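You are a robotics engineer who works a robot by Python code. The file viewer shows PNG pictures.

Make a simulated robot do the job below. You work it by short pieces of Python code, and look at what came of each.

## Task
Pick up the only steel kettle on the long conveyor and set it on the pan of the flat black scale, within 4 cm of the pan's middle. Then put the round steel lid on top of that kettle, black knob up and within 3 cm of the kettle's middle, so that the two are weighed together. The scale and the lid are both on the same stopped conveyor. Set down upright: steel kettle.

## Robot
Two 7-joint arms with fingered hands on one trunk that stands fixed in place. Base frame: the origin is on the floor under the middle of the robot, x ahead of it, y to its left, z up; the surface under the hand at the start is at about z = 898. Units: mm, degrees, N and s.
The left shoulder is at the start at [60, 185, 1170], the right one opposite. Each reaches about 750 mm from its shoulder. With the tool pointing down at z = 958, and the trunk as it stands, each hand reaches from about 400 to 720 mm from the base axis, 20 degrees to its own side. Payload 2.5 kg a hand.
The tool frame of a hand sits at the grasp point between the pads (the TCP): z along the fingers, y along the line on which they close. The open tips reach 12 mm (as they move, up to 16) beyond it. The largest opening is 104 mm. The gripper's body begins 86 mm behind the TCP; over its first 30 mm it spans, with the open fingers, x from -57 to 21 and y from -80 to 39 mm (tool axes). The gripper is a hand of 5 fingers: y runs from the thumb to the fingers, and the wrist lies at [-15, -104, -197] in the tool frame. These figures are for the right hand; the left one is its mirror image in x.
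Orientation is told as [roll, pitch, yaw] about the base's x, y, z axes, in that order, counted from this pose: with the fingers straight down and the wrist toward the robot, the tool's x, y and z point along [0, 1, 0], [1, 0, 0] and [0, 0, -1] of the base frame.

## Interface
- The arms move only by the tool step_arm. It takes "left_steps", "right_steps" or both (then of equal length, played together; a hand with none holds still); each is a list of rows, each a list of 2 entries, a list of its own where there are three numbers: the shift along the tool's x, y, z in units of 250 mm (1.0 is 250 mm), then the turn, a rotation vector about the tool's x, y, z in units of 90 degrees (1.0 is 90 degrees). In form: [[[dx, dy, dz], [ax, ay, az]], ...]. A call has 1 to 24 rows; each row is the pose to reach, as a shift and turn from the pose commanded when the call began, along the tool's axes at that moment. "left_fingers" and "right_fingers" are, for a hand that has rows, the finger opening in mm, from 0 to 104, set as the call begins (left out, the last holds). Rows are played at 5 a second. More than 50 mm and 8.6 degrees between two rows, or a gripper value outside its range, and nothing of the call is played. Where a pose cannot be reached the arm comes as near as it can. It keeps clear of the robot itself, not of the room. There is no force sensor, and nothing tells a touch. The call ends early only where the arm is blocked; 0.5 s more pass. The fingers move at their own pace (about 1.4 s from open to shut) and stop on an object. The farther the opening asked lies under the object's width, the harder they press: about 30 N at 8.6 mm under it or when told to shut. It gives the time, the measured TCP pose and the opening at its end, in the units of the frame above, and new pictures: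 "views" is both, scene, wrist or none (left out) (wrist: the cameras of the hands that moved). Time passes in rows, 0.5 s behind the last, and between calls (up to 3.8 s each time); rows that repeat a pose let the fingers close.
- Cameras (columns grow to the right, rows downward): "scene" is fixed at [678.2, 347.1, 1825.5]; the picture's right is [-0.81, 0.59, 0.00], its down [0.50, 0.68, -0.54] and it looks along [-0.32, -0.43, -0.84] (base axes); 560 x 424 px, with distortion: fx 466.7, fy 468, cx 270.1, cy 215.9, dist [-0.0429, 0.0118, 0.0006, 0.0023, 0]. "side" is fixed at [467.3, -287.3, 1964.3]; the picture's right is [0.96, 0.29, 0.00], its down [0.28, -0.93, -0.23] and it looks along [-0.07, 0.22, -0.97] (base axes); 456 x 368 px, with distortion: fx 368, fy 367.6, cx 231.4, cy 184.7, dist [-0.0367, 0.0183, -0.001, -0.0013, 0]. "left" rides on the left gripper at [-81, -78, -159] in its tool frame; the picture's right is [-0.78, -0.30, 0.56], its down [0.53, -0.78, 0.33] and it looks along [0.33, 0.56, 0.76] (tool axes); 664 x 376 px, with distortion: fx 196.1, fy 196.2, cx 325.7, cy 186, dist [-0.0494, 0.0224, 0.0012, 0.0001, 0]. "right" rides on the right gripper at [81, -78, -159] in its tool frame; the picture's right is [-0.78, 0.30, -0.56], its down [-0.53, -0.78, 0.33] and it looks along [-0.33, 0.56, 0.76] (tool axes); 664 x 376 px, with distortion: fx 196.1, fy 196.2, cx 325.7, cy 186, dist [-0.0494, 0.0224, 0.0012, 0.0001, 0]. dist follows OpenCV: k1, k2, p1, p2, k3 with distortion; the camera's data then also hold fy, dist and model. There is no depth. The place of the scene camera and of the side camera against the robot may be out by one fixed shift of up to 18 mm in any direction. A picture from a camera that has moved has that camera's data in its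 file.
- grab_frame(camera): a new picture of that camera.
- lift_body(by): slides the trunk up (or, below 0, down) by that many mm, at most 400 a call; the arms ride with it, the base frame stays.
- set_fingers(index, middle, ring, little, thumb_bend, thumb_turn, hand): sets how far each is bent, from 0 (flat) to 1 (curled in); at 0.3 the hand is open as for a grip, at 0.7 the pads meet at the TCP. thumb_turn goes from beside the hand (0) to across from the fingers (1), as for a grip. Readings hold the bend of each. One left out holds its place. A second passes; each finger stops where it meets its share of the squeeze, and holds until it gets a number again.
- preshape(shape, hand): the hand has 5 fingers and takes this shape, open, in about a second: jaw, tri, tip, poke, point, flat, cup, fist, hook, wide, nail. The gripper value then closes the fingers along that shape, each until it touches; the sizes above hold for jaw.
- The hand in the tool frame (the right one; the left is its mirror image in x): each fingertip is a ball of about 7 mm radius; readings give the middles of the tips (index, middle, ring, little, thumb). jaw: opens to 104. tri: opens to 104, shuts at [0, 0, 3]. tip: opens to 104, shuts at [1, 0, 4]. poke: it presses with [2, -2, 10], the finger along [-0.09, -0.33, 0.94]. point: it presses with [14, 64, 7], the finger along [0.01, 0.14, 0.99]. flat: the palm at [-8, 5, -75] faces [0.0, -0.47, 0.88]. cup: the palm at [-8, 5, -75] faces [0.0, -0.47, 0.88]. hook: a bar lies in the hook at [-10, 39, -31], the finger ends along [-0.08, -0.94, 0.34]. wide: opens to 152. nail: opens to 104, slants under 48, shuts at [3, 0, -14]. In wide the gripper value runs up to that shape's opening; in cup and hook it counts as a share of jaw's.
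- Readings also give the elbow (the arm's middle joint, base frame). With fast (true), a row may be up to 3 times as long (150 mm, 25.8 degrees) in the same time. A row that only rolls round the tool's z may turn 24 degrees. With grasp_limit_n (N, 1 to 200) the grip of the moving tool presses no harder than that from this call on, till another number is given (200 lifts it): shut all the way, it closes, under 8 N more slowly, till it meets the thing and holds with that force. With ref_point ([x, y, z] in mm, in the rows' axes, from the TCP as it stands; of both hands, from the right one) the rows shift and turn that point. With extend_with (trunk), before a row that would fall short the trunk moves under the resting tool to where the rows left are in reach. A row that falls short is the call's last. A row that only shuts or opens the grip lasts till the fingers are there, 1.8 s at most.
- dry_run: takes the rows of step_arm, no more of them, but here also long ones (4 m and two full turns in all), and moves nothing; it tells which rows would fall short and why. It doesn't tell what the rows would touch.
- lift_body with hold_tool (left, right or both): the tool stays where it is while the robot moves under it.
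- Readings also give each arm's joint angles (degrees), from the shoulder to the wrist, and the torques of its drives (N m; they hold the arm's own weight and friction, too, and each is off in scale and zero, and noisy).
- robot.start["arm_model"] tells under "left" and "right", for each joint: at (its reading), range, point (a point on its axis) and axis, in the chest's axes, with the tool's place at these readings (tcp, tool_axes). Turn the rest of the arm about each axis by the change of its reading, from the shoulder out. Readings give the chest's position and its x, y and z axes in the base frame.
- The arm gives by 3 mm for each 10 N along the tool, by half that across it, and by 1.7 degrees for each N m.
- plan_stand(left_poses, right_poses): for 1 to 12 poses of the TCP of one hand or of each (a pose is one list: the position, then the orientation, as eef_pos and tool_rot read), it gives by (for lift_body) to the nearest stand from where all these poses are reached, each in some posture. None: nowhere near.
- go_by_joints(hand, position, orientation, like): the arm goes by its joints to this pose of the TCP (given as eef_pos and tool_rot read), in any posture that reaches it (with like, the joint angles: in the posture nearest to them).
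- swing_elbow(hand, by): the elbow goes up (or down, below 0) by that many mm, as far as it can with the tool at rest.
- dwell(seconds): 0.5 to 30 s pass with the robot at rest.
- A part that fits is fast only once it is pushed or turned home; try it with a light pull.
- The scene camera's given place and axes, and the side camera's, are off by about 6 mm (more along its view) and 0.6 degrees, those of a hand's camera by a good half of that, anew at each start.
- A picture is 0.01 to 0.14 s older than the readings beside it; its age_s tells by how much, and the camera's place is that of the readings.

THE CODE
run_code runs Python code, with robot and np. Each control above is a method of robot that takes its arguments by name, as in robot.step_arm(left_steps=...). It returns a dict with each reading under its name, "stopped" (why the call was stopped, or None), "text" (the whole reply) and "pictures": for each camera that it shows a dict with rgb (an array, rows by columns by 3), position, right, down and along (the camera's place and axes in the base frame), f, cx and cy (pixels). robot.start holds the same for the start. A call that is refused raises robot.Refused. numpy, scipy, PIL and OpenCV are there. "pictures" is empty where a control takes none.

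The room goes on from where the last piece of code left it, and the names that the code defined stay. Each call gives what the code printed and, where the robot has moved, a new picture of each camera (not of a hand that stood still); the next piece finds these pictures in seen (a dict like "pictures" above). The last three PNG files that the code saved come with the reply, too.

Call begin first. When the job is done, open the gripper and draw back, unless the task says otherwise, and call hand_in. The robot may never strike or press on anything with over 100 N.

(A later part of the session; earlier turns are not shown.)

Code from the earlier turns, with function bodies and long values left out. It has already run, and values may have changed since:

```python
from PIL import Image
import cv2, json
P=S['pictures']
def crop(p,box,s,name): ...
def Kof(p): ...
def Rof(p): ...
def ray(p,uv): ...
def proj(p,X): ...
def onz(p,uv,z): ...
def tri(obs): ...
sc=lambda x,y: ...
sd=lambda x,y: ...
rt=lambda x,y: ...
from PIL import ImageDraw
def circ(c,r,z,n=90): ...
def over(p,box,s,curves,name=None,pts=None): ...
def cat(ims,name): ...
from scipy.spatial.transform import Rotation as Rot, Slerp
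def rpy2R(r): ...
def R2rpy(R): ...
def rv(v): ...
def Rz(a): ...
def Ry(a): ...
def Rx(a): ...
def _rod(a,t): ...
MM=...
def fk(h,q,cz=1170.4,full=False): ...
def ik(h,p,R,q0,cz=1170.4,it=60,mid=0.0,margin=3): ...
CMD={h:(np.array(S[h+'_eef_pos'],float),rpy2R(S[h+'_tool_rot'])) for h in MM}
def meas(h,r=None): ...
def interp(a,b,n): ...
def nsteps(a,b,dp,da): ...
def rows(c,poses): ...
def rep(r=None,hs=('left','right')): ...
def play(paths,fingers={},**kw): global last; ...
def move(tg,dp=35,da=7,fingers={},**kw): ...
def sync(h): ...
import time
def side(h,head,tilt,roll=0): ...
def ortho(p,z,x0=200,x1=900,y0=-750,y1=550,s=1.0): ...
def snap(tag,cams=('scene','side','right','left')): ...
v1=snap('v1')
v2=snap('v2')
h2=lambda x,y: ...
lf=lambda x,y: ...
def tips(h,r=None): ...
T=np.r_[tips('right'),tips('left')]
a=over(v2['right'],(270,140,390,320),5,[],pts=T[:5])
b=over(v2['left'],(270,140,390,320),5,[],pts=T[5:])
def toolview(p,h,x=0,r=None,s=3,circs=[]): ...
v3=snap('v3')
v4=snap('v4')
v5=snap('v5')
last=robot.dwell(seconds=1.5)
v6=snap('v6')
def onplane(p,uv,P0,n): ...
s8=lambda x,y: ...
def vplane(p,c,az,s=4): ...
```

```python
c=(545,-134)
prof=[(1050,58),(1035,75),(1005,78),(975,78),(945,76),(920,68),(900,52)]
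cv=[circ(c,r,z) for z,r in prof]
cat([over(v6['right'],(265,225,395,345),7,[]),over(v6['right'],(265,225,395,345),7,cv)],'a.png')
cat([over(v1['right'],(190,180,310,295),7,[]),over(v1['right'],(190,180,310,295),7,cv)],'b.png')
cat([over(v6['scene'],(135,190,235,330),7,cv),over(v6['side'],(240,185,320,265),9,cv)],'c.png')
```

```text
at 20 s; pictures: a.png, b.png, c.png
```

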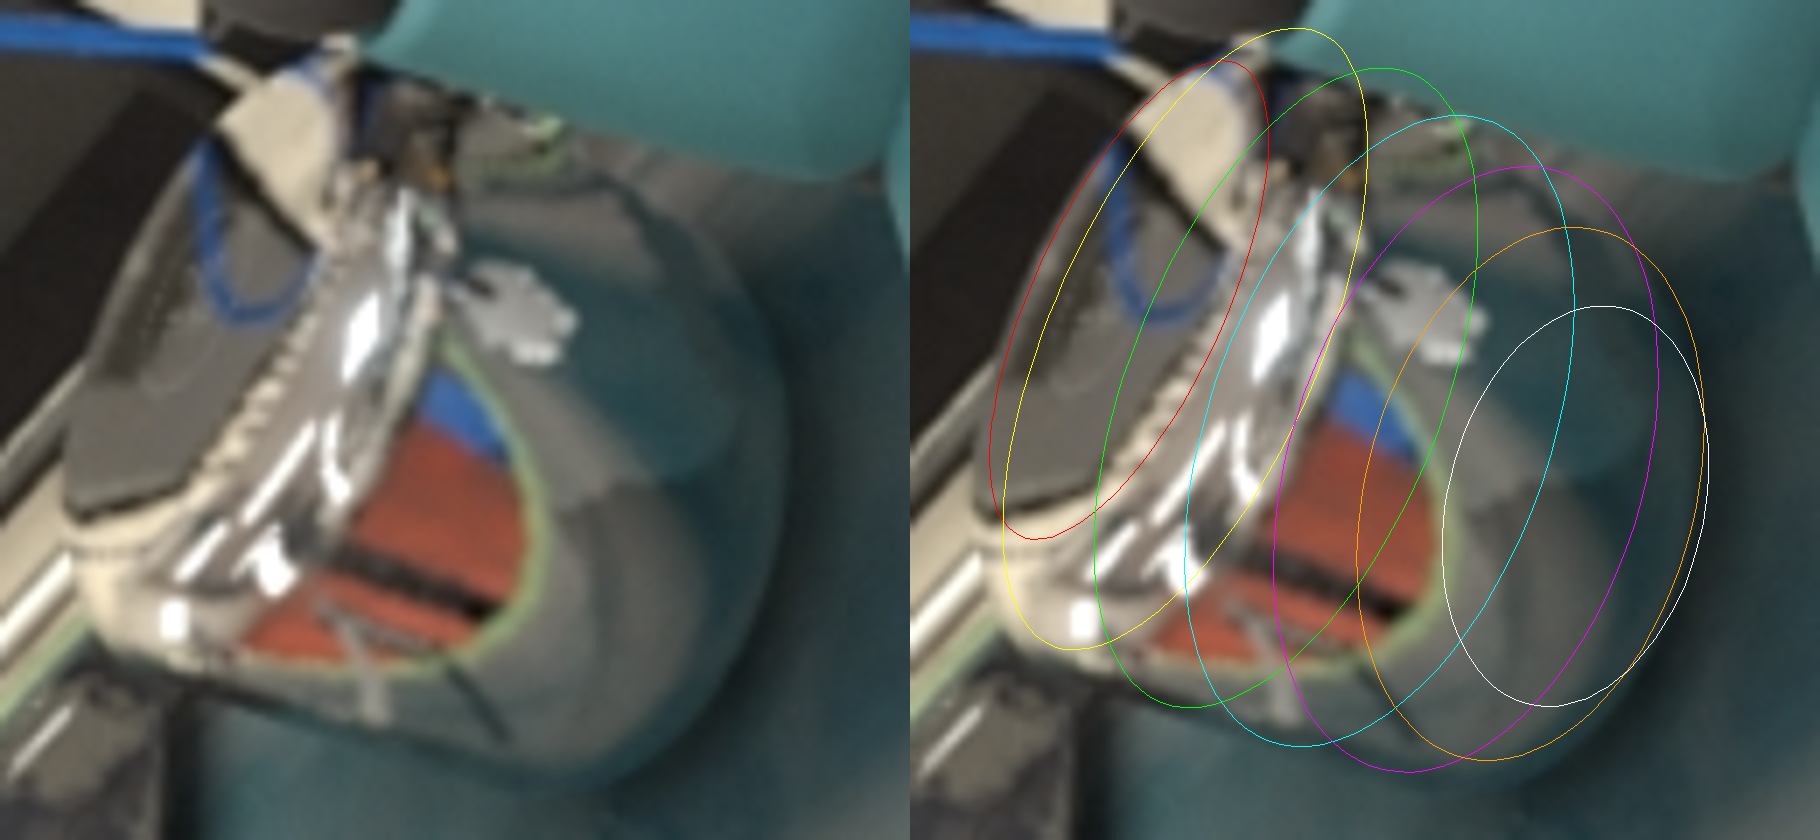

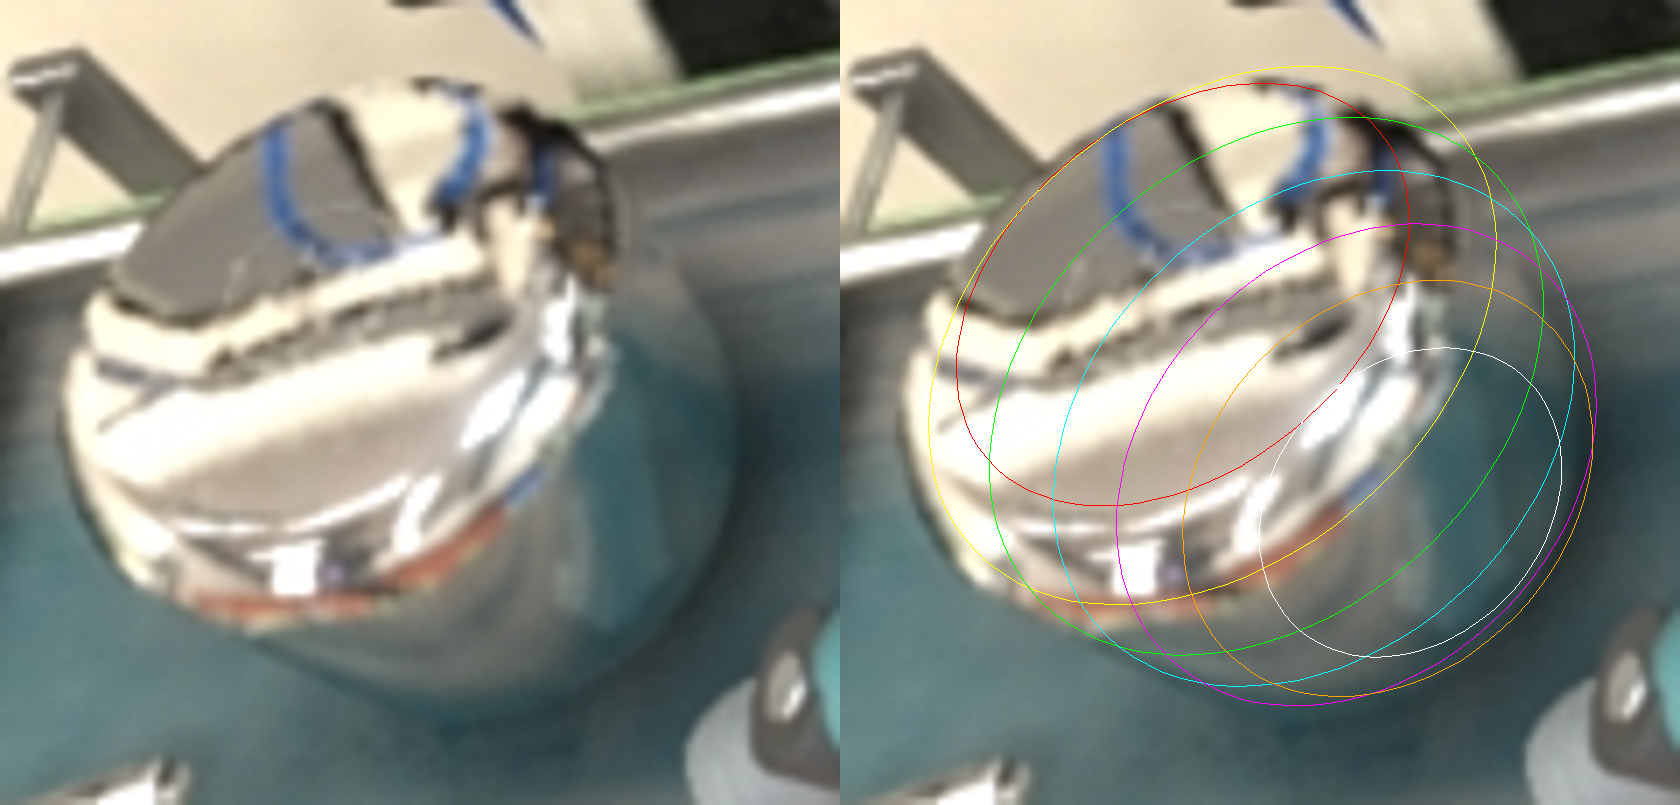

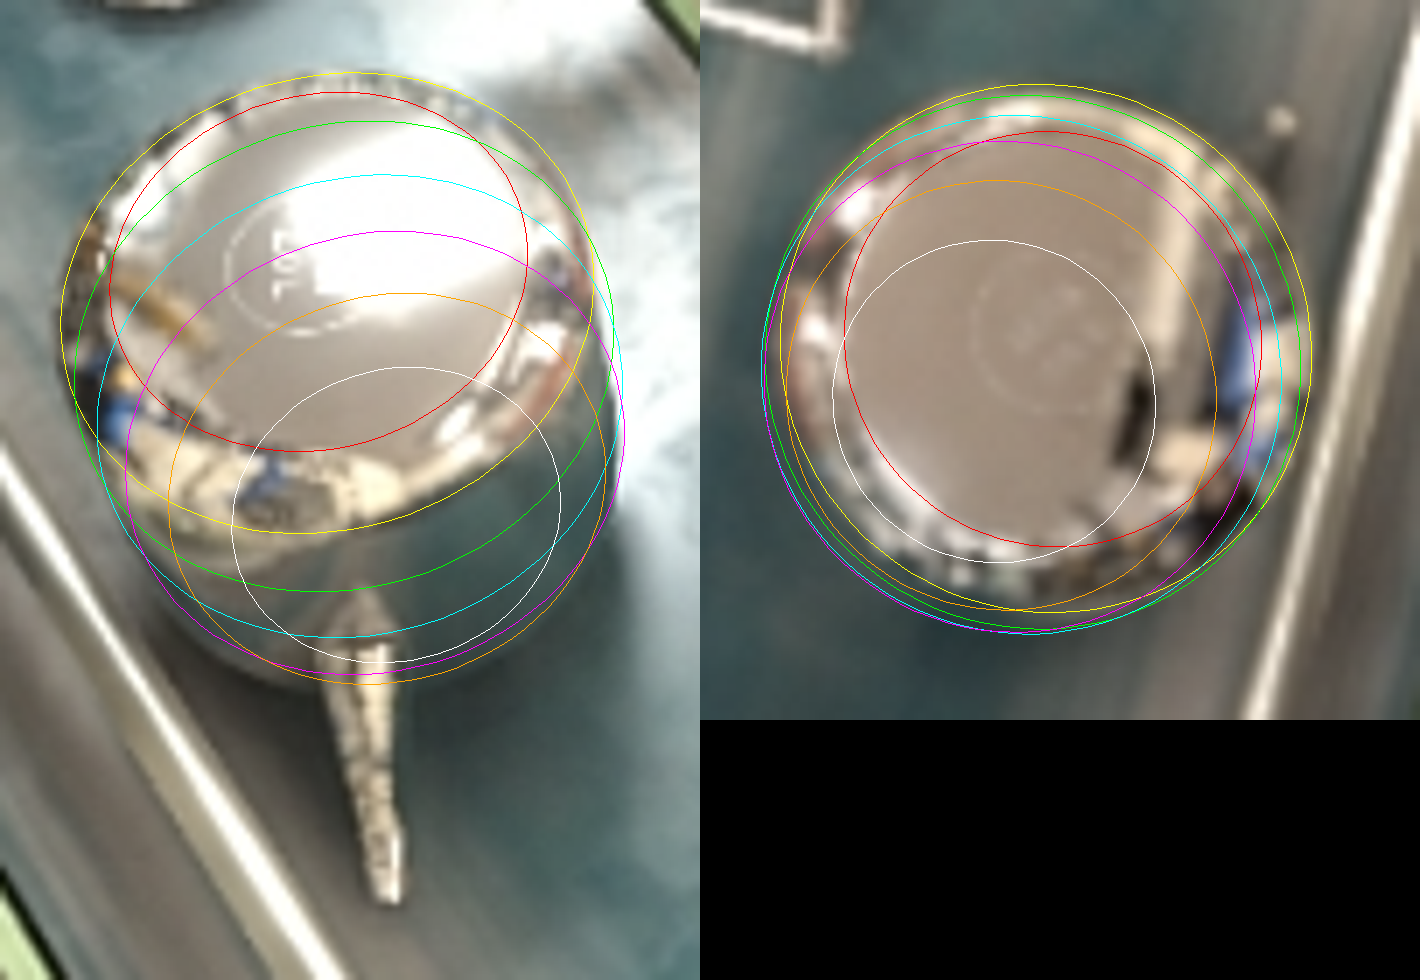

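```python
FT=[]
for b in [0.04,0.1,0.16,0.22,0.28]:
    last=robot.set_fingers(index=b,middle=b,ring=b,little=b,thumb_bend=0.45,thumb_turn=0.0,hand='right');last=robot.dwell(seconds=.5)
    FT.append(last['right_fingertips']);print(b,last['right_bend'],last['right_fingertips'])
FT=np.array(FT);FB=np.array([0.04,0.1,0.16,0.22,0.28])
def ftip(h,i,b):
    t=np.array([np.polyval(np.polyfit(FB,FT[:,i,k],2),b) for k in range(3)])
    if h=='left':t[0]*=-1
    return t
def handpose(h,K,Rk,theta,alpha,dist=84,C=np.array([-15,87,-13.])):
    # Rk: frame with x forward,y squeeze axis (to the left), z up
    s=1 if h=='right' else -1
    n=Rk@np.array([0,s,0.]);f=Rk@np.array([np.cos(np.radians(theta)),0,-np.sin(np.radians(theta))]);x=np.cross(f,n)
    a=np.radians(alpha);Bt=np.c_[[1,0,0],[0,np.cos(a),np.sin(a)],[0,-np.sin(a),np.cos(a)]]
    R=np.c_[x,f,n]@Bt.T;Cc=np.array(C)*[s,1,1]
    return np.array(K)-n*dist-R@Cc,R
def lim(h,q):
    rg=MM[h]['rg'];return np.minimum(q-rg[:,0],rg[:,1]-q)
rng=np.random.default_rng(0)
def sols(h,p,R,cz,n=12):
    out=[]
    for k in range(n):
        rg=MM[h]['rg'];q0=rg[:,0]+(rg[:,1]-rg[:,0])*(.15+.7*rng.random(7))
        q,e1,e2=ik(h,p,R,q0,cz,it=50,mid=6)
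        if e1<1 and e2<.5:out.append(q)
    return out
t0=time.time()
for h in ['right','left']:
  for cz in [1170,1280]:
    for K,th in [((546,-131,980),20),((455,-200,975),20),((455,-200,1010),65),((455,-200,975),100),((455,-200,975),110),((455,-200,975),120)]:
        p,R=handpose(h,K,np.eye(3),th,25)
        o=sols(h,p,R,cz,8)
        if o:
            q=max(o,key=lambda q:lim(h,q).min());print(h,cz,K,th,len(o),q.round(0),lim(h,q).min().round(0),fk(h,q,cz,True)[2][[3,5]].round(0).ravel())
        else:print(h,cz,K,th,'none',p+R@[-15 if h=='right' else 15,-104,-197])
print(time.time()-t0)
```

```text
0.04 [0.05, 0.04, 0.03, 0.03, 0.38, 0.09] [[10.6, 91.8, -20.4], [-10.7, 100.8, -13.8], [-32.4, 94.4, -18.8], [-53.3, 72.5, -33.1], [102.7, -10.0, -76.5]]
0.1 [0.1, 0.1, 0.1, 0.1, 0.38, 0.09] [[9.5, 85.5, -13.0], [-10.5, 91.9, -6.2], [-30.8, 87.0, -13.2], [-52.6, 68.7, -28.9], [102.9, -9.5, -76.4]]
0.16 [0.16, 0.16, 0.16, 0.15, 0.38, 0.09] [[8.2, 77.8, -6.8], [-11.2, 82.7, -1.8], [-30.0, 78.5, -8.2], [-51.2, 66.1, -25.8], [102.9, -9.5, -76.4]]
0.22 [0.22, 0.22, 0.22, 0.22, 0.38, 0.1] [[7.8, 69.8, -3.2], [-10.9, 73.6, 0.8], [-29.3, 70.7, -4.2], [-48.8, 62.1, -23.1], [102.9, -9.5, -76.4]]
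0.28 [0.29, 0.28, 0.28, 0.29, 0.38, 0.09] [[5.5, 63.0, 1.1], [-11.2, 63.3, 2.7], [-27.6, 62.5, -0.8], [-47.9, 56.7, -19.4], [102.9, -9.5, -76.4]]
right 1170 (546, -131, 980) 20 8 [   8.   11.   21.  121. -125.   72. -114.] 23.0 [ 115. -242.  912.  310. -301. 1066.]
right 1170 (455, -200, 975) 20 5 [ -1.   8.  47. 128.  73. -88.  55.] 16.0 [  68. -235.  905.  219. -370. 1061.]
right 1170 (455, -200, 1010) 65 8 [ 90.  83. -76. 105. 111. -71. 106.] 39.0 [ 114. -449. 1176.  349. -370. 1238.]
right 1170 (455, -200, 975) 100 2 [ 99.  51. -95.  58. -57. 100. -77.] 15.0 [ 244. -380. 1198.  499. -370. 1223.]
right 1170 (455, -200, 975) 110 4 [  98.   35. -103.   30.  129. -112.   95.] 3.0 [ 290. -324. 1200.  541. -370. 1211.]
right 1170 (455, -200, 975) 120 none [ 580.43 -370.04 1192.26]
right 1280 (546, -131, 980) 20 8 [ -6.  25.   6. 106.  70. -40.  54.] 38.0 [  56. -300. 1036.  310. -301. 1066.]
right 1280 (455, -200, 975) 20 7 [-22.  18.  30. 112.  87. -55.  35.] 32.0 [ -19. -278. 1039.  219. -370. 1061.]
right 1280 (455, -200, 1010) 65 7 [  98.   83. -108.  107.  -70.   49.  -83.] 37.0 [ 110. -450. 1282.  349. -370. 1238.]
right 1280 (455, -200, 975) 100 5 [  92.   50. -109.   57.  -50.   84.  -87.] 31.0 [ 250. -377. 1281.  499. -370. 1223.]
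right 1280 (455, -200, 975) 110 5 [  89.   32. -124.   26.  -34.   99.  -96.] 16.0 [ 298. -312. 1267.  541. -370. 1211.]
right 1280 (455, -200, 975) 120 none [ 580.43 -370.04 1192.26]
left 1170 (546, -131, 980) 20 4 [ 31.  16. -52. 117.  -2. -60. 137.] 27.0 [ 208.  244.  951.  310.   39. 1066.]
left 1170 (455, -200, 975) 20 6 [ 21.   2. -64. 122. -24. -71. 138.] 22.0 [ 165.  177.  921.  219.  -30. 1061.]
left 1170 (455, -200, 1010) 65 5 [ 101.   12.  -88.  100. -102.   64.   -3.] 35.0 [ 323.  224. 1221.  349.  -30. 1238.]
left 1170 (455, -200, 975) 100 4 [101.  -2. -99.  51. 130. -74. 140.] 21.0 [ 325.  158. 1218.  499.  -30. 1223.]
left 1170 (455, -200, 975) 110 1 [ 93. -20. -64.   9. -80.  97. -52.] 3.0 [ 307.   77. 1190.  539.  -29. 1211.]
left 1170 (455, -200, 975) 120 none [ 580.43  -29.96 1192.26]
left 1280 (546, -131, 980) 20 3 [  66.   23. -110.  102.  -23.  -57. -155.] 17.0 [ 292.  272. 1170.  310.   39. 1066.]
left 1280 (455, -200, 975) 20 4 [  4.   3. -58. 107. -37. -44. 142.] 26.0 [  88.  184. 1011.  219.  -30. 1061.]
left 1280 (455, -200, 1010) 65 2 [  62.    9.  -69.  102. -134.   78.  -15.] 30.0 [ 301.  209. 1160.  349.  -30. 1238.]
left 1280 (455, -200, 975) 100 3 [ 82.  -2. -89.  50. -72.  70. -41.] 21.0 [ 327.  159. 1242.  499.  -30. 1222.]
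left 1280 (455, -200, 975) 110 none [ 540.8   -29.96 1210.74]
left 1280 (455, -200, 975) 120 none [ 580.43  -29.96 1192.26]
9.754962921142578
at 28 s; pictures: scene, right, side
```

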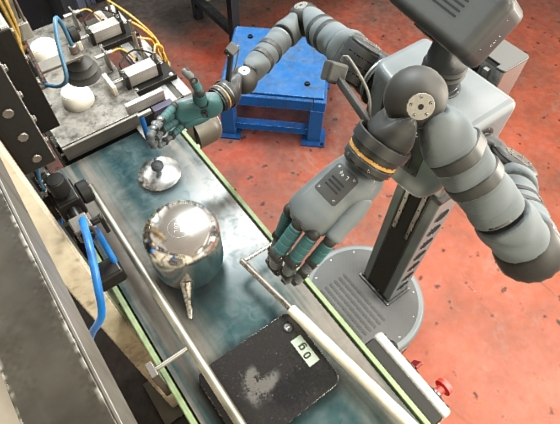

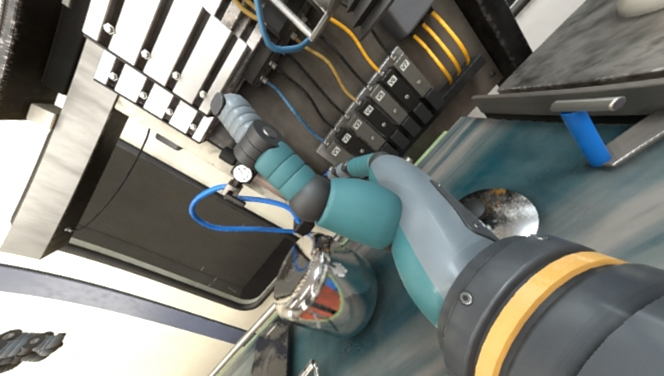

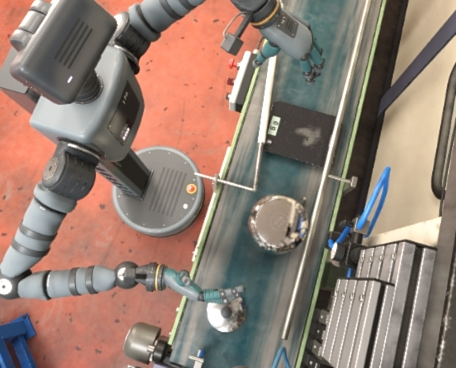

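```python
last=robot.preshape(shape='flat',hand='right');last=robot.preshape(shape='flat',hand='left')
move({'right':(np.array([400,-270,1200.]),side('right',50,15))});rep(hs=['right']);v7=snap('v7')
move({'right':(np.array([400,-170,1200.]),side('right',30,30))});rep(hs=['right']);v8=snap('v8')
over(v7['right'],(0,0,664,376),2,[],'a.png');over(v8['right'],(0,0,664,376),2,[],'b.png');over(P['right'],(0,0,664,376),2,[],'c.png')
```

```text
right pos [ 399.3 -268.5 1203.5] rot [75.0, 0.0, -40.2] gap 96.0 err [-0.7  1.5  3.5] [ 0.   0.  -0.2] q [47.4, 131.6, -46.3, 139.1, 164.9, 3.9, 31.1] elb [-56.5, -398.0, 1293.8]
t 31.9 stopped None chest [2.9, 0.3, 1171.3]
right pos [ 397.5 -251.1 1203.6] rot [72.3, 0.4, -43.8] gap 96.0 err [ -2.5 -81.1   3.6] [ 7.9 -9.5 16.1] q [36.8, 140.4, -36.2, 144.4, 165.0, 12.0, 40.4] elb [-46.0, -363.3, 1341.3]
t 32.6 stopped None chest [3.1, 0.2, 1171.3]
at 33 s; pictures: scene, right, left, side, a.png, b.png, c.png
```

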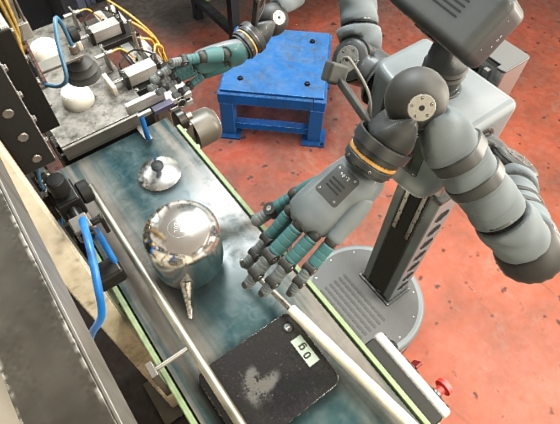

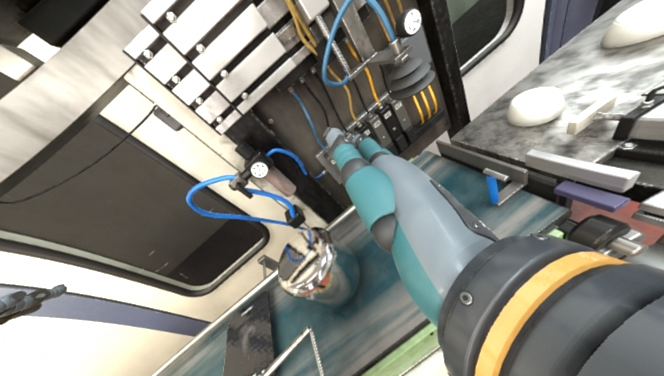

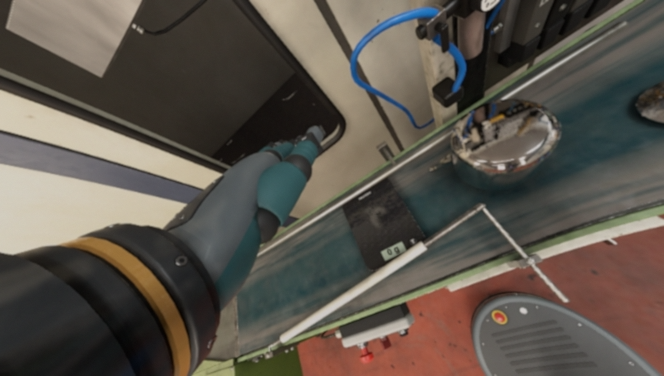

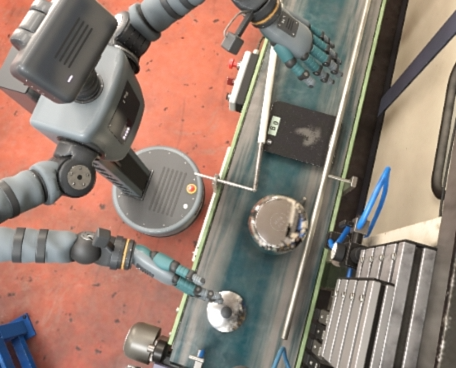

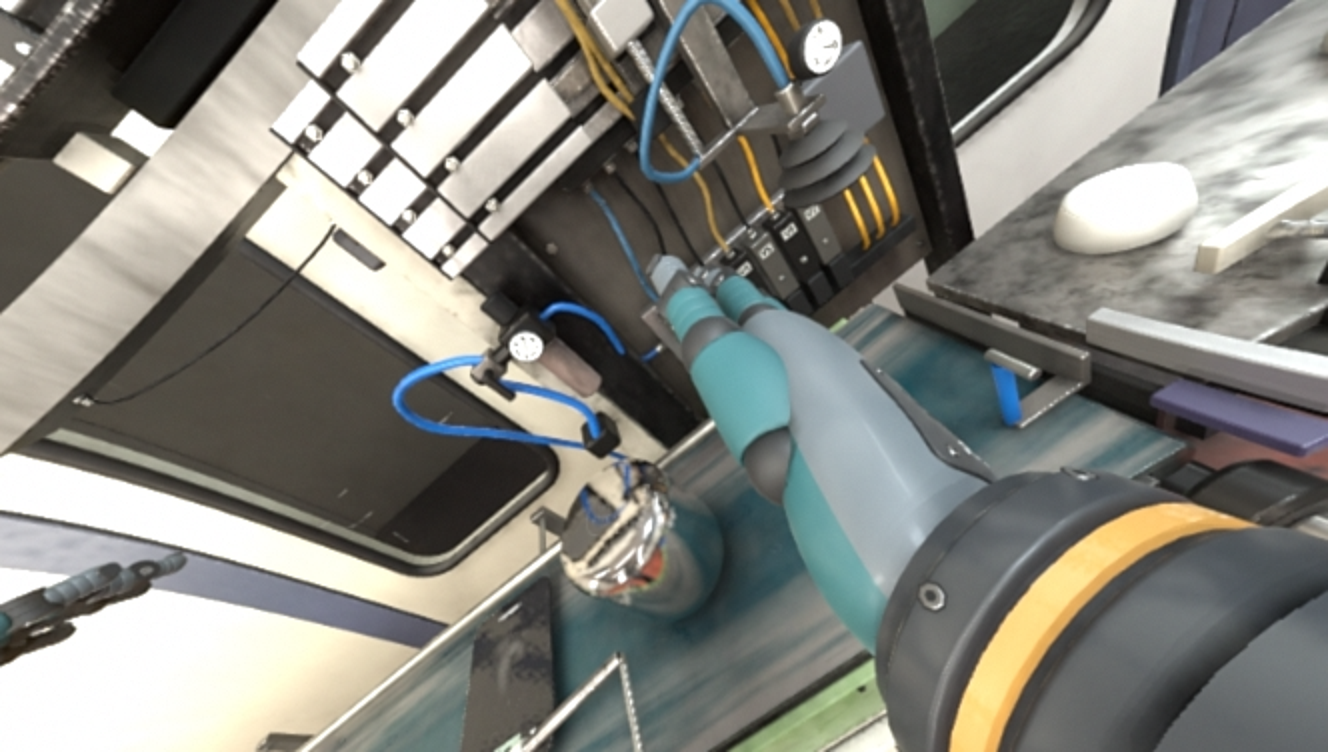

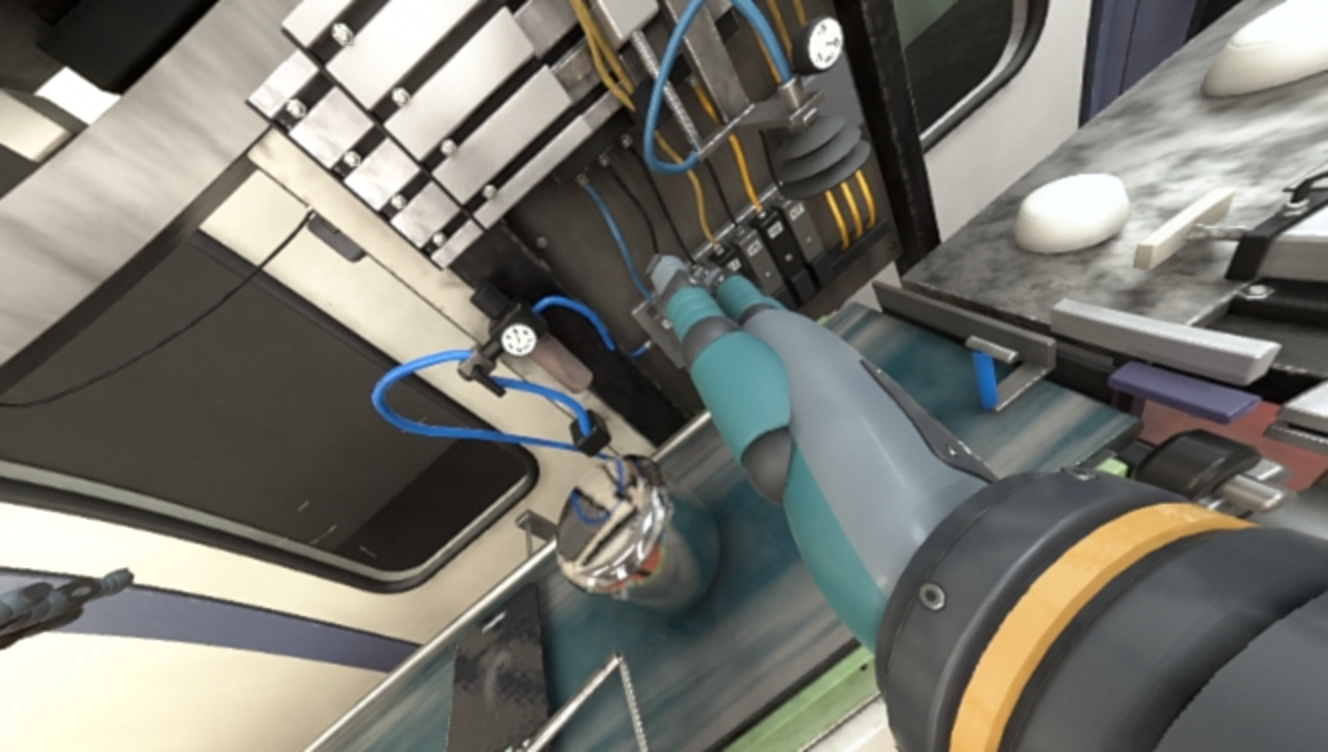

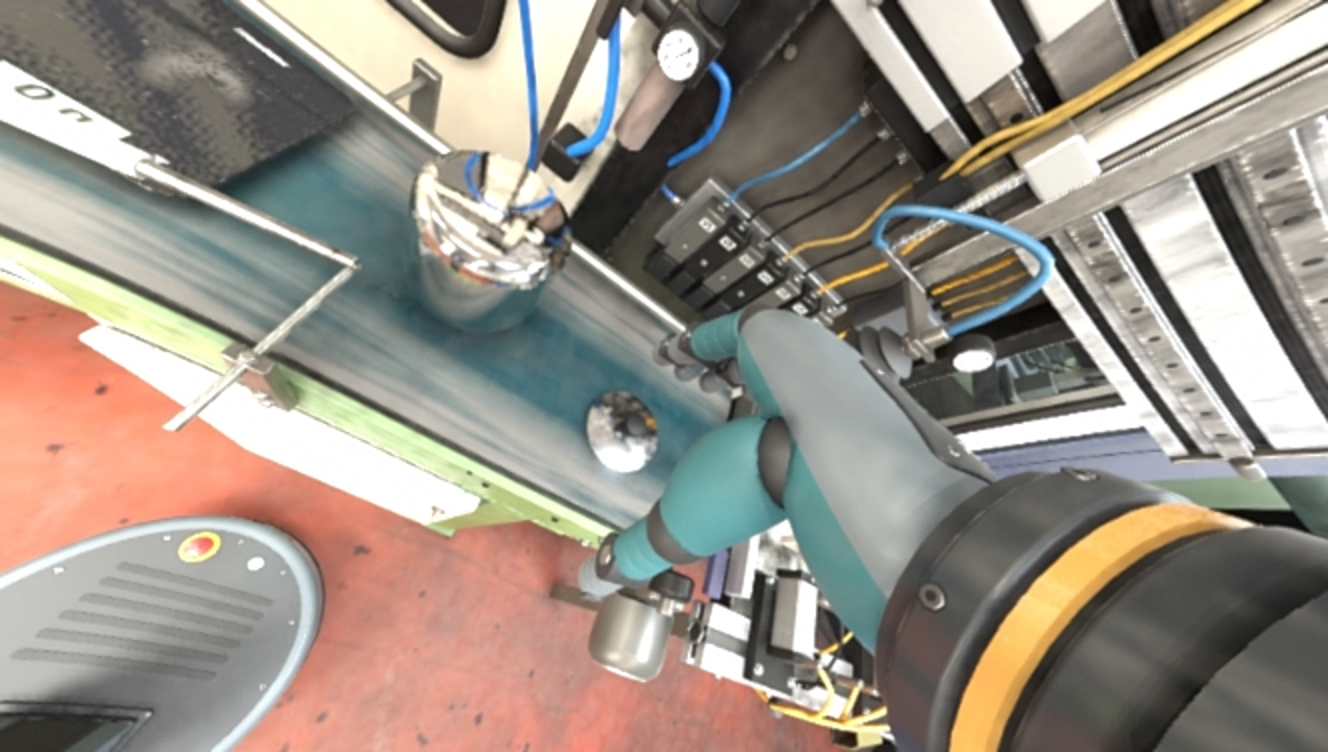

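```python
print(last['text'][:600]);print(last['text'][-500:]);print(last.keys())
def T3(name,*o): print(name,tri([(p['right'],h2(*uv)) for p,uv in o]))
T3('gauge',(P,(973,355)),(v7,(820,47)),(v8,(823,43)),(v1,(1120,35)))
T3('hose end',(P,(888,250)),(v7,(695,165)),(v8,(695,157)),(v1,(806,92)))
T3('hose top of cup',(P,(948,331)),(v7,(786,86)),(v8,(787,80)),(v1,(1010,68)))
T3('cup',(P,(880,350)),(v7,(826,160)),(v8,(822,152)),(v1,(952,200)))
T3('regulator gauge',(P,(678,53)),(v7,(526,346)),(v8,(519,340)),(v1,(451,197)))
T3('block',(P,(1060,165)),(v7,(620,15)))
# distance of hose by epipolar search
def curve_match(pa,A,pb,B):
    out=[]
    for a in A:
        best=min(((np.abs(np.array(tri([(pa,h2(*a)),(pb,h2(*b))])[1])).sum(),tuple(tri([(pa,h2(*a)),(pb,h2(*b))])[0])) for b in B));out.append(best)
    return out
B=np.array([(695,165),(675,178),(655,177),(646,160),(648,120),(662,70),(685,15),(705,0),(735,10),(765,45),(786,86)],float)
Bd=np.array([np.interp(np.linspace(0,10,100),range(11),B[:,k]) for k in range(2)]).T
for r in curve_match(P['right'],[(878,240),(885,215),(920,211),(980,222),(1030,240),(1048,265),(1030,290),(990,312)],v7['right'],Bd):print(r)
print('extr',tri([(v7['right'],h2(451,277)),(v8['right'],h2(444,269)),(v2['right'],h2(333,143))]))
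```

```text
time_s: 32.6
left_eef_pos: [453.9, 132.9, 1282.9]
left_tool_rot: [0.1, 0.2, -0.1]
left_finger_gap: 0.2
left_shape: flat
left_bend: [0.02, 0.01, 0.0, 0.0, 0.71, 0.0]
left_fingertips: [[-10.7, 92.2, -19.9], [11.1, 105.8, -19.1], [33.4, 96.8, -24.5], [55.8, 74.7, -35.8], [-40.1, 56.1, -46.9]]
left_joint angles: [123.5, 32.4, -68.2, 81.6, 83.9, -109.2, 47.7]
left_joint torques: [9.08, -0.76, 4.51, -1.78, -0.55, 0.46, -0.05]
left_elbow: [255.7, 314.3, 1309.6]
right_eef_pos: [397.5, -251.1, 1203.6]
right_tool_rot: [72.3, 0.4, -43.8]
right_finger_gap: 96.0
right_shape: flat
right_bend: [0.0, 0.0, 0.0
44.4, 165.0, 12.0, 40.4]
right_joint torques: [2.34, 3.86, 4.16, -3.01, -0.19, 0.89, -0.17]
right_elbow: [-46.0, -363.3, 1341.3]
right hand out of reach, approached as far as the arm can: row 1 (row 1: joint 4, 5 at its end (1 is at the shoulder); short by 7.0 mm and 2.0 degrees)
right joints allow a turn about the tool's z of: [10.0, 0.0]
trunk travel left (down, up): [-725.0, 125.0]
chest position: [3.1, 0.2, 1171.3]
chest axes: [[1.0, 0.0, -0.0025], [0.0, 1.0, 0.0009], [0.0025, -0.0009, 1.0]]
dict_keys(['stopped', 'text', 'time_s', 'left_eef_pos', 'left_tool_rot', 'left_finger_gap', 'left_shape', 'left_bend', 'left_fingertips', 'left_joint angles', 'left_joint torques', 'left_elbow', 'right_eef_pos', 'right_tool_rot', 'right_finger_gap', 'right_shape', 'right_bend', 'right_fingertips', 'right_joint angles', 'right_joint torques', 'right_elbow', 'right hand out of reach, approached as far as the arm can', "right joints allow a turn about the tool's z of", 'trunk travel left (down, up)', 'chest position', 'chest axes', 'pictures'])
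gauge (array([ 524.8, -495.8, 1258.7]), [array([0.5, 1. ]), array([-0.5,  0.4]), array([0.8, 0.7]), array([-2. , -2.1])])
hose end (array([ 597.6, -412. , 1239.3]), [array([-0.3, -0.2]), array([-0.7,  0.2]), array([0.7, 0.1]), array([ 0.6, -0.6])])
hose top of cup (array([ 541.9, -476. , 1251. ]), [array([0.1, 0.3]), array([-0.8,  0.4]), array([1.3, 0.7]), array([-0. , -2.3])])
cup (array([ 557.5, -489.7, 1184.2]), [array([-0.8,  2.9]), array([-1. , -0.5]), array([-0.2,  1.2]), array([-1.3, -4. ])])
regulator gauge (array([ 649.1, -178.3, 1206.4]), [array([ 0.3, -0.1]), array([-0.4,  0.7]), array([0.4, 0.1]), array([ 0.4, -0.7])])
block (array([ 609.3, -428.4, 1349.3]), [array([ 0.3, -0.2]), array([0.1, 0.3])])
(np.float64(1.7999999999999998), (np.float64(584.0), np.float64(-390.4), np.float64(1244.2)))
(np.float64(0.4), (np.float64(596.7), np.float64(-380.8), np.float64(1255.3)))
(np.float64(0.30000000000000004), (np.float64(2776.7), np.float64(-1691.1), np.float64(815.2)))
(np.float64(0.4), (np.float64(576.2), np.float64(-416.6), np.float64(1303.3)))
(np.float64(0.0), (np.float64(644.9), np.float64(-507.3), np.float64(1313.6)))
(np.float64(1.9), (np.float64(553.1), np.float64(-459.3), np.float64(1320.8)))
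(np.float64(0.30000000000000004), (np.float64(475.7), np.float64(-400.9), np.float64(1317.0)))
(np.float64(0.2), (np.float64(434.1), np.float64(-364.8), np.float64(1306.4)))
extr (array([ 675.5, -174.8, 1300.6]), [array([0.2, 1.1]), array([-0.2, -0.1]), array([-0.1, -1.5])])
at 33 s; pictures: none, as the robot has not moved
```

```python
sync('right')
def short(r): return [k for k in r if 'out of reach' in k or 'short' in k]
def play(paths,fingers={},**kw):
    global last
    n=len(next(iter(paths.values())))
    for i in range(0,n,24):
        a={h+'_steps':rows(CMD[h],ps[i:i+24]) for h,ps in paths.items()}
        for h,f in fingers.items():a[h+'_fingers']=f
        last=robot.step_arm(**a,**kw)
        for h,ps in paths.items():CMD[h]=ps[i:i+24][-1]
        if last['stopped'] or short(last):
            print('STOPPED/SHORT',last['stopped'],[(k,last[k]) for k in short(last)]);return False
    return True
def track(h,poses,q,cz,mid=3):
    Q=[];err=0
    for p,R in poses:
        q,e1,e2=ik(h,p,R,q,cz,it=30,mid=mid,margin=1);Q.append(q);err=max(err,e1,e2*3)
    return np.array(Q),err
def flip_path(h,K,psi,th0,alpha,n=10):
    return [handpose(h,(K[0],K[1],975+38*np.sin(np.radians(2*f))**.6),Rz(psi)@Ry(f),th0,alpha) for f in np.linspace(0,90,n)]
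t0=time.time()
for h,th0,al in [('right',10,27),('left',15,22)]:
  for cz in [1200,1280]:
    ps=flip_path(h,(465,-190),6,th0,al)
    res=[]
    for q in sols(h,*ps[-1],cz,14):
        Q,e=track(h,ps[::-1],q,cz,mid=.7);Q=Q[::-1]
        res.append((e<1,round(min(lim(h,q).min() for q in Q)),round(np.abs(np.diff(Q,axis=0)).max()),Q))
    res.sort(key=lambda r:(-r[0],r[2]-r[1]))
    for r in res[:4]:print(h,cz,r[:3],r[3][0].round(0),r[3][5].round(0),r[3][-1].round(0),fk(h,r[3][0],cz,True)[2][3].round(0),fk(h,r[3][-1],cz,True)[2][3].round(0))
print(time.time()-t0)
```

```text
Traceback (most recent call last):
  File "code14", line 30, in <module>
    res.sort(key=lambda r:(-r[0],r[2]-r[1]))
    ~~~~~~~~^^^^^^^^^^^^^^^^^^^^^^^^^^^^^^^^
  File "code14", line 30, in <lambda>
    res.sort(key=lambda r:(-r[0],r[2]-r[1]))
                           ^^^^^
TypeError: The numpy boolean negative, the `-` operator, is not supported, use the `~` operator or the logical_not function instead.
at 33 s; pictures: none, as the robot has not moved
```

```python
t0=time.time()
for h,th0,al in [('right',10,27),('left',15,22)]:
  for cz in [1200,1280]:
    ps=flip_path(h,(465,-190),6,th0,al)
    res=[]
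    for q in sols(h,*ps[-1],cz,14):
        Q,e=track(h,ps[::-1],q,cz,mid=.7);Q=Q[::-1]
        res.append((int(e<1),round(min(lim(h,q).min() for q in Q)),round(np.abs(np.diff(Q,axis=0)).max()),Q))
    res.sort(key=lambda r:(-r[0],r[2]-r[1]))
    for r in res[:5]:print(h,cz,r[:3],r[3][0].round(0),r[3][5].round(0),r[3][-1].round(0),fk(h,r[3][0],cz,True)[2][3].round(0),fk(h,r[3][-1],cz,True)[2][3].round(0))
print(time.time()-t0)
```

```text
right 1200 (0, 1, 37) [ 122.  114. -146.  123.  -33.   12. -171.] [ 111.   82. -106.  106.  -67.   59.  -84.] [ 103.   42. -114.   49.  -47.   95.  -88.] [ -14. -436. 1135.] [ 270. -349. 1241.]
right 1200 (0, 1, 39) [ 122.  114. -146.  123.  -33.   12. -171.] [105.  82. -99. 106. -68.  60. -83.] [ 100.   42. -106.   49.  -52.   97.  -87.] [ -14. -436. 1135.] [ 270. -352. 1231.]
right 1200 (0, 1, 43) [ 122.  114. -146.  123.  -33.   12. -171.] [ 88.  82. -81. 106. -70.  62. -82.] [ 92.  43. -87.  49. -65. 102. -84.] [ -14. -436. 1135.] [ 271. -354. 1208.]
right 1200 (0, 1, 50) [ 122.  114. -146.  123.  -33.   12. -171.] [ 73.  82. -65. 106. -72.  64. -82.] [ 85.  42. -73.  49. -75. 107. -82.] [ -14. -436. 1135.] [ 272. -351. 1190.]
right 1200 (0, 1, 52) [ 120.  112. -146.  121.  163.  -13.   -7.] [ 66.  81. -56. 106. 107. -66.  99.] [  83.   42.  -67.   49.  101. -109.   99.] [ -10. -439. 1141.] [ 274. -349. 1183.]
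right 1280 (0, 1, 22) [  84.   11.  146.  101.  -45. -114.  -72.] [  98.  -17.  110.  106.  -68. -101.  -12.] [  86.   -4.   98.   48.  -83. -108.   43.] [ 320. -248. 1238.] [ 330. -185. 1262.]
right 1280 (0, 1, 22) [  84.   11.  146.  101.  -45. -114.  -72.] [  95.  -18.  106.  106.  -65. -104.  -10.] [  85.   -4.   94.   48.  -79. -109.   44.] [ 320. -248. 1238.] [ 329. -185. 1255.]
right 1280 (0, 1, 22) [  84.   11.  146.  101.  -45. -114.  -72.] [  97.  -17.  108.  106.  -67. -102.  -11.] [  86.   -4.   97.   48.  -82. -108.   43.] [ 320. -248. 1238.] [ 330. -185. 1259.]
right 1280 (0, 1, 22) [  84.   11.  146.  101.  -45. -114.  -72.] [  94.  -18.  104.  106.  -64. -105.  -10.] [  84.   -4.   92.   48.  -77. -110.   44.] [ 320. -248. 1238.] [ 329. -184. 1252.]
right 1280 (0, 1, 57) [ 112.  104. -146.  122.  -33.    3. -171.] [  92.   82. -102.  106.  -70.   46.  -90.] [  90.   41. -107.   48.  -52.   88.  -92.] [  14. -448. 1244.] [ 275. -348. 1276.]
left 1200 (1, 2, 19) [ 37.  11. -85. 117. -33. -75. 168.] [ 68.   7. -59. 105.  50. -89. 170.] [ 76.  -2. -55.  54.  86. -90. 150.] [222. 217. 986.] [ 324.  162. 1146.]
left 1200 (1, 1, 28) [ 37.  11. -85. 117. -33. -75. 168.] [ 67.   7. -59. 105.  50. -90. 170.] [ 86.   3. -79.  54. 110. -78. 149.] [222. 217. 986.] [ 330.  180. 1187.]
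left 1200 (0, 1, 23) [ 108.  -22. -137.  117. -163.   90.   66.] [ 121.   10. -115.  105.  -98.   38.   15.] [ 95.   3. -98.  54. -51.  70. -36.] [ 298.   72. 1262.] [ 330.  181. 1223.]
left 1200 (0, 1, 28) [ 108.  -22. -137.  117. -163.   90.   66.] [  93.   15.  -86.  105. -113.   65.    5.] [ 83.   2. -72.  54. -77.  81. -30.] [ 298.   72. 1262.] [ 329.  177. 1175.]
left 1200 (0, 1, 35) [ 108.  -22. -137.  117. -163.   90.   66.] [  85.   14.  -78.  105. -117.   73.    1.] [ 79.   0. -63.  54. -86.  86. -30.] [ 298.   72. 1262.] [ 327.  170. 1159.]
left 1280 (1, 3, 21) [ 17.  10. -75. 103. -49. -55. 169.] [ 49.   5. -56. 105.  35. -86. 160.] [ 61.  -7. -41.  51.  66. -91. 142.] [ 145.  214. 1024.] [ 302.  141. 1167.]
left 1280 (1, 3, 21) [ 17.  10. -75. 103. -49. -54. 169.] [ 48.   5. -55. 105.  34. -87. 160.] [ 61.  -7. -40.  51.  65. -92. 141.] [ 143.  214. 1024.] [ 301.  140. 1166.]
left 1280 (1, 2, 23) [ 17.  10. -75. 103. -49. -55. 169.] [ 59.  10. -66. 105.  42. -79. 169.] [ 71.   0. -66.  51.  90. -79. 144.] [ 145.  215. 1025.] [ 318.  168. 1199.]
left 1280 (0, 1, 36) [  94.  -22. -140.  108. -163.   88.   60.] [  94.   13. -104.  105. -122.   51.   15.] [ 80.   2. -87.  51. -69.  70. -38.] [ 306.   73. 1284.] [ 327.  177. 1234.]
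left 1280 (0, 1, 46) [  94.  -22. -140.  108. -163.   88.   60.] [  84.   15.  -93.  105. -126.   60.    8.] [ 75.   2. -76.  51. -80.  74. -36.] [ 306.   73. 1284.] [ 323.  174. 1216.]
11.246801614761353
at 33 s; pictures: none, as the robot has not moved
```

```python
def optpath(h,ps,Q0,cz,it=60,safe=25):
    Q=np.array(Q0,float);n=len(ps);rg=MM[h]['rg']
    D=np.kron(np.diff(np.eye(n),axis=0),np.eye(7))*0.06
    for k in range(it):
        A=np.zeros((6*n,7*n));b=np.zeros(6*n)
        for i,(p,R) in enumerate(ps):
            pp,RR,pts,axs=fk(h,Q[i],cz,True)
            b[6*i:6*i+6]=np.r_[p-pp,200*Rot.from_matrix(R@RR.T).as_rotvec()]
            A[6*i:6*i+6,7*i:7*i+7]=np.r_[np.cross(axs,pp-pts).T,200*axs.T]*np.pi/180
        v=(np.maximum(0,rg[:,0]+safe-Q)-np.maximum(0,Q-(rg[:,1]-safe))).ravel();w=(v!=0)*.15
        M=np.r_[A,D,np.diag(w),np.eye(7*n)*.03];y=np.r_[b,-D@Q.ravel(),w*v,np.zeros(7*n)]
        d=np.linalg.lstsq(M,y,rcond=None)[0].reshape(n,7);Q+=d/max(1,np.abs(d).max()/15)
        if np.abs(d).max()<.1:break
    return Q,np.abs(b).max()
def best(h,ps,cz,nin=8,show=3):
    res=[]
    for idx in (0,-1):
      for q in sols(h,*ps[idx],cz,nin//2):
        Q0=track(h,ps if idx==0 else ps[::-1],q,cz,mid=0)[0]
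        Q,e=optpath(h,ps,Q0 if idx==0 else Q0[::-1],cz,30)
        res.append((round(e,1),round(min(lim(h,q).min() for q in Q)),round(np.abs(np.diff(Q,axis=0)).max()),Q))
    res.sort(key=lambda r:r[0]*3+r[2]-r[1]);out=[]
    for r in res:
        if all(np.abs(r[3]-o[3]).max()>15 for o in out):out.append(r)
    for r in out[:show]:print(h,cz,r[:3],r[3][0].round(0),r[3][len(ps)//2].round(0),r[3][-1].round(0),fk(h,r[3][0],cz,True)[2][3].round(0),fk(h,r[3][-1],cz,True)[2][3].round(0))
    return out
t0=time.time()
for h,th0,al in [('right',10,27),('left',15,22),('left',25,15)]:
  for cz in [1200,1280]:
    best(h,flip_path(h,(465,-190),6,th0,al),cz)
print(time.time()-t0)
```

```text
right 1200 (np.float64(0.1), 14, 25) [-12.  13.  37. 115.  88. -67.  33.] [ 31.  62.  -6. 106.  91. -87. 102.] [  93.   43.  -91.   50.  118. -101.   96.] [  22. -255.  942.] [ 270. -354. 1213.]
right 1200 (np.float64(0.1), 14, 25) [ -12.   13.   37.  115.  -92.   67. -147.] [ 31.  62.  -6. 106. -89.  87. -78.] [ 93.  43. -91.  50. -62. 101. -84.] [  22. -255.  942.] [ 270. -354. 1213.]
right 1200 (np.float64(0.2), -3, 19) [ 107.   24.  150.  115.  -65. -105.  -83.] [130.  -8. 128. 106. -95. -81.  -8.] [ 108.    0.  127.   50. -117. -102.   47.] [ 298. -301. 1255.] [ 320. -201. 1273.]
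right 1280 (np.float64(0.3), -16, 25) [ -15.   73.  -32.  100. -136.  -32.  -75.] [ -36.  140.  -10.  106. -146.  -28.   11.] [ -72.  163.   -8.   48. -158.  -80.   59.] [  55. -440. 1191.] [ 311. -267. 1340.]
right 1280 (np.float64(0.8), -19, 33) [ 156.  149. -164.  100.  118.  -40.    5.] [ 107.   81. -119.  106.  113.  -44.   89.] [  93.   41. -113.   48.  132.  -87.   87.] [ -15. -329. 1064.] [ 276. -347. 1283.]
left 1200 (np.float64(0.1), 12, 18) [ 17.   6. -69. 117. -38. -63. 150.] [  56.   -2.  -46.  105.   38. -100.  159.] [ 75.  -2. -52.  54.  83. -92. 150.] [148. 197. 944.] [ 323.  159. 1141.]
left 1280 (np.float64(0.1), 19, 21) [ -1.   2. -56. 103. -52. -38. 150.] [ 41.  -1. -47. 105.  27. -92. 151.] [ 64.  -4. -48.  51.  72. -88. 143.] [  66.  177. 1009.] [ 306.  150. 1174.]
left 1280 (np.float64(0.3), -17, 20) [  85.  -19. -146.  103. -181.   93.   61.] [  88.   15.  -97.  105. -124.   56.   11.] [ 74.   1. -74.  51. -82.  75. -36.] [ 309.   87. 1242.] [ 322.  173. 1213.]
left 1280 (np.float64(14.1), -41, 21) [  65.    1. -125.  103.  -23.  -86. -148.] [ 105.   10. -115.  105.   60.  -40. -156.] [  69.    2.  -64.   52.   88.  -80. -213.] [ 300.  176. 1155.] [ 316.  176. 1193.]
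left 1200 (np.float64(0.1), 15, 20) [ 24.  11. -64. 123. -15. -65. 147.] [ 56.   1. -39. 100.  50. -96. 156.] [ 74.  -3. -49.  42.  91. -92. 144.] [179. 222. 959.] [ 323.  158. 1140.]
left 1200 (np.float64(0.3), -14, 20) [ 102.   -1. -131.  123. -178.   78.   55.] [  86.   20.  -78.  100. -102.   62.   -7.] [ 79.   1. -66.  42. -72.  85. -37.] [ 327.  167. 1243.] [ 327.  171. 1159.]
left 1200 (np.float64(14.3), -42, 23) [  91.    7. -122.  123.   -2.  -78. -139.] [  99.   21.  -93.  101.   86.  -50. -184.] [  72.   -3.  -43.   43.   85.  -94. -214.] [ 330.  202. 1196.] [ 320.  158. 1131.]
left 1280 (np.float64(0.2), 17, 26) [ 11.  12. -61. 112. -24. -47. 147.] [ 42.   2. -40. 100.  42. -89. 148.] [ 66.  -6. -45.  35.  82. -88. 134.] [ 122.  223. 1019.] [ 311.  145. 1186.]
left 1280 (np.float64(0.4), -25, 26) [  89.   -6. -140.  112. -189.   79.   60.] [  75.   20.  -81.  100. -113.   56.   -8.] [ 72.  -2. -66.  35. -76.  81. -46.] [ 327.  147. 1260.] [ 318.  158. 1204.]
left 1280 (np.float64(0.4), -26, 26) [  9.  10. -59. 112. 156.  46. -36.] [ 25. -41.  -3. 100. 176. 105. -77.] [ 74. -33.  74.  34. 144. 100. -74.] [ 113.  218. 1016.] [ 289.   54. 1221.]
8.41053318977356
at 33 s; pictures: none, as the robot has not moved
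```

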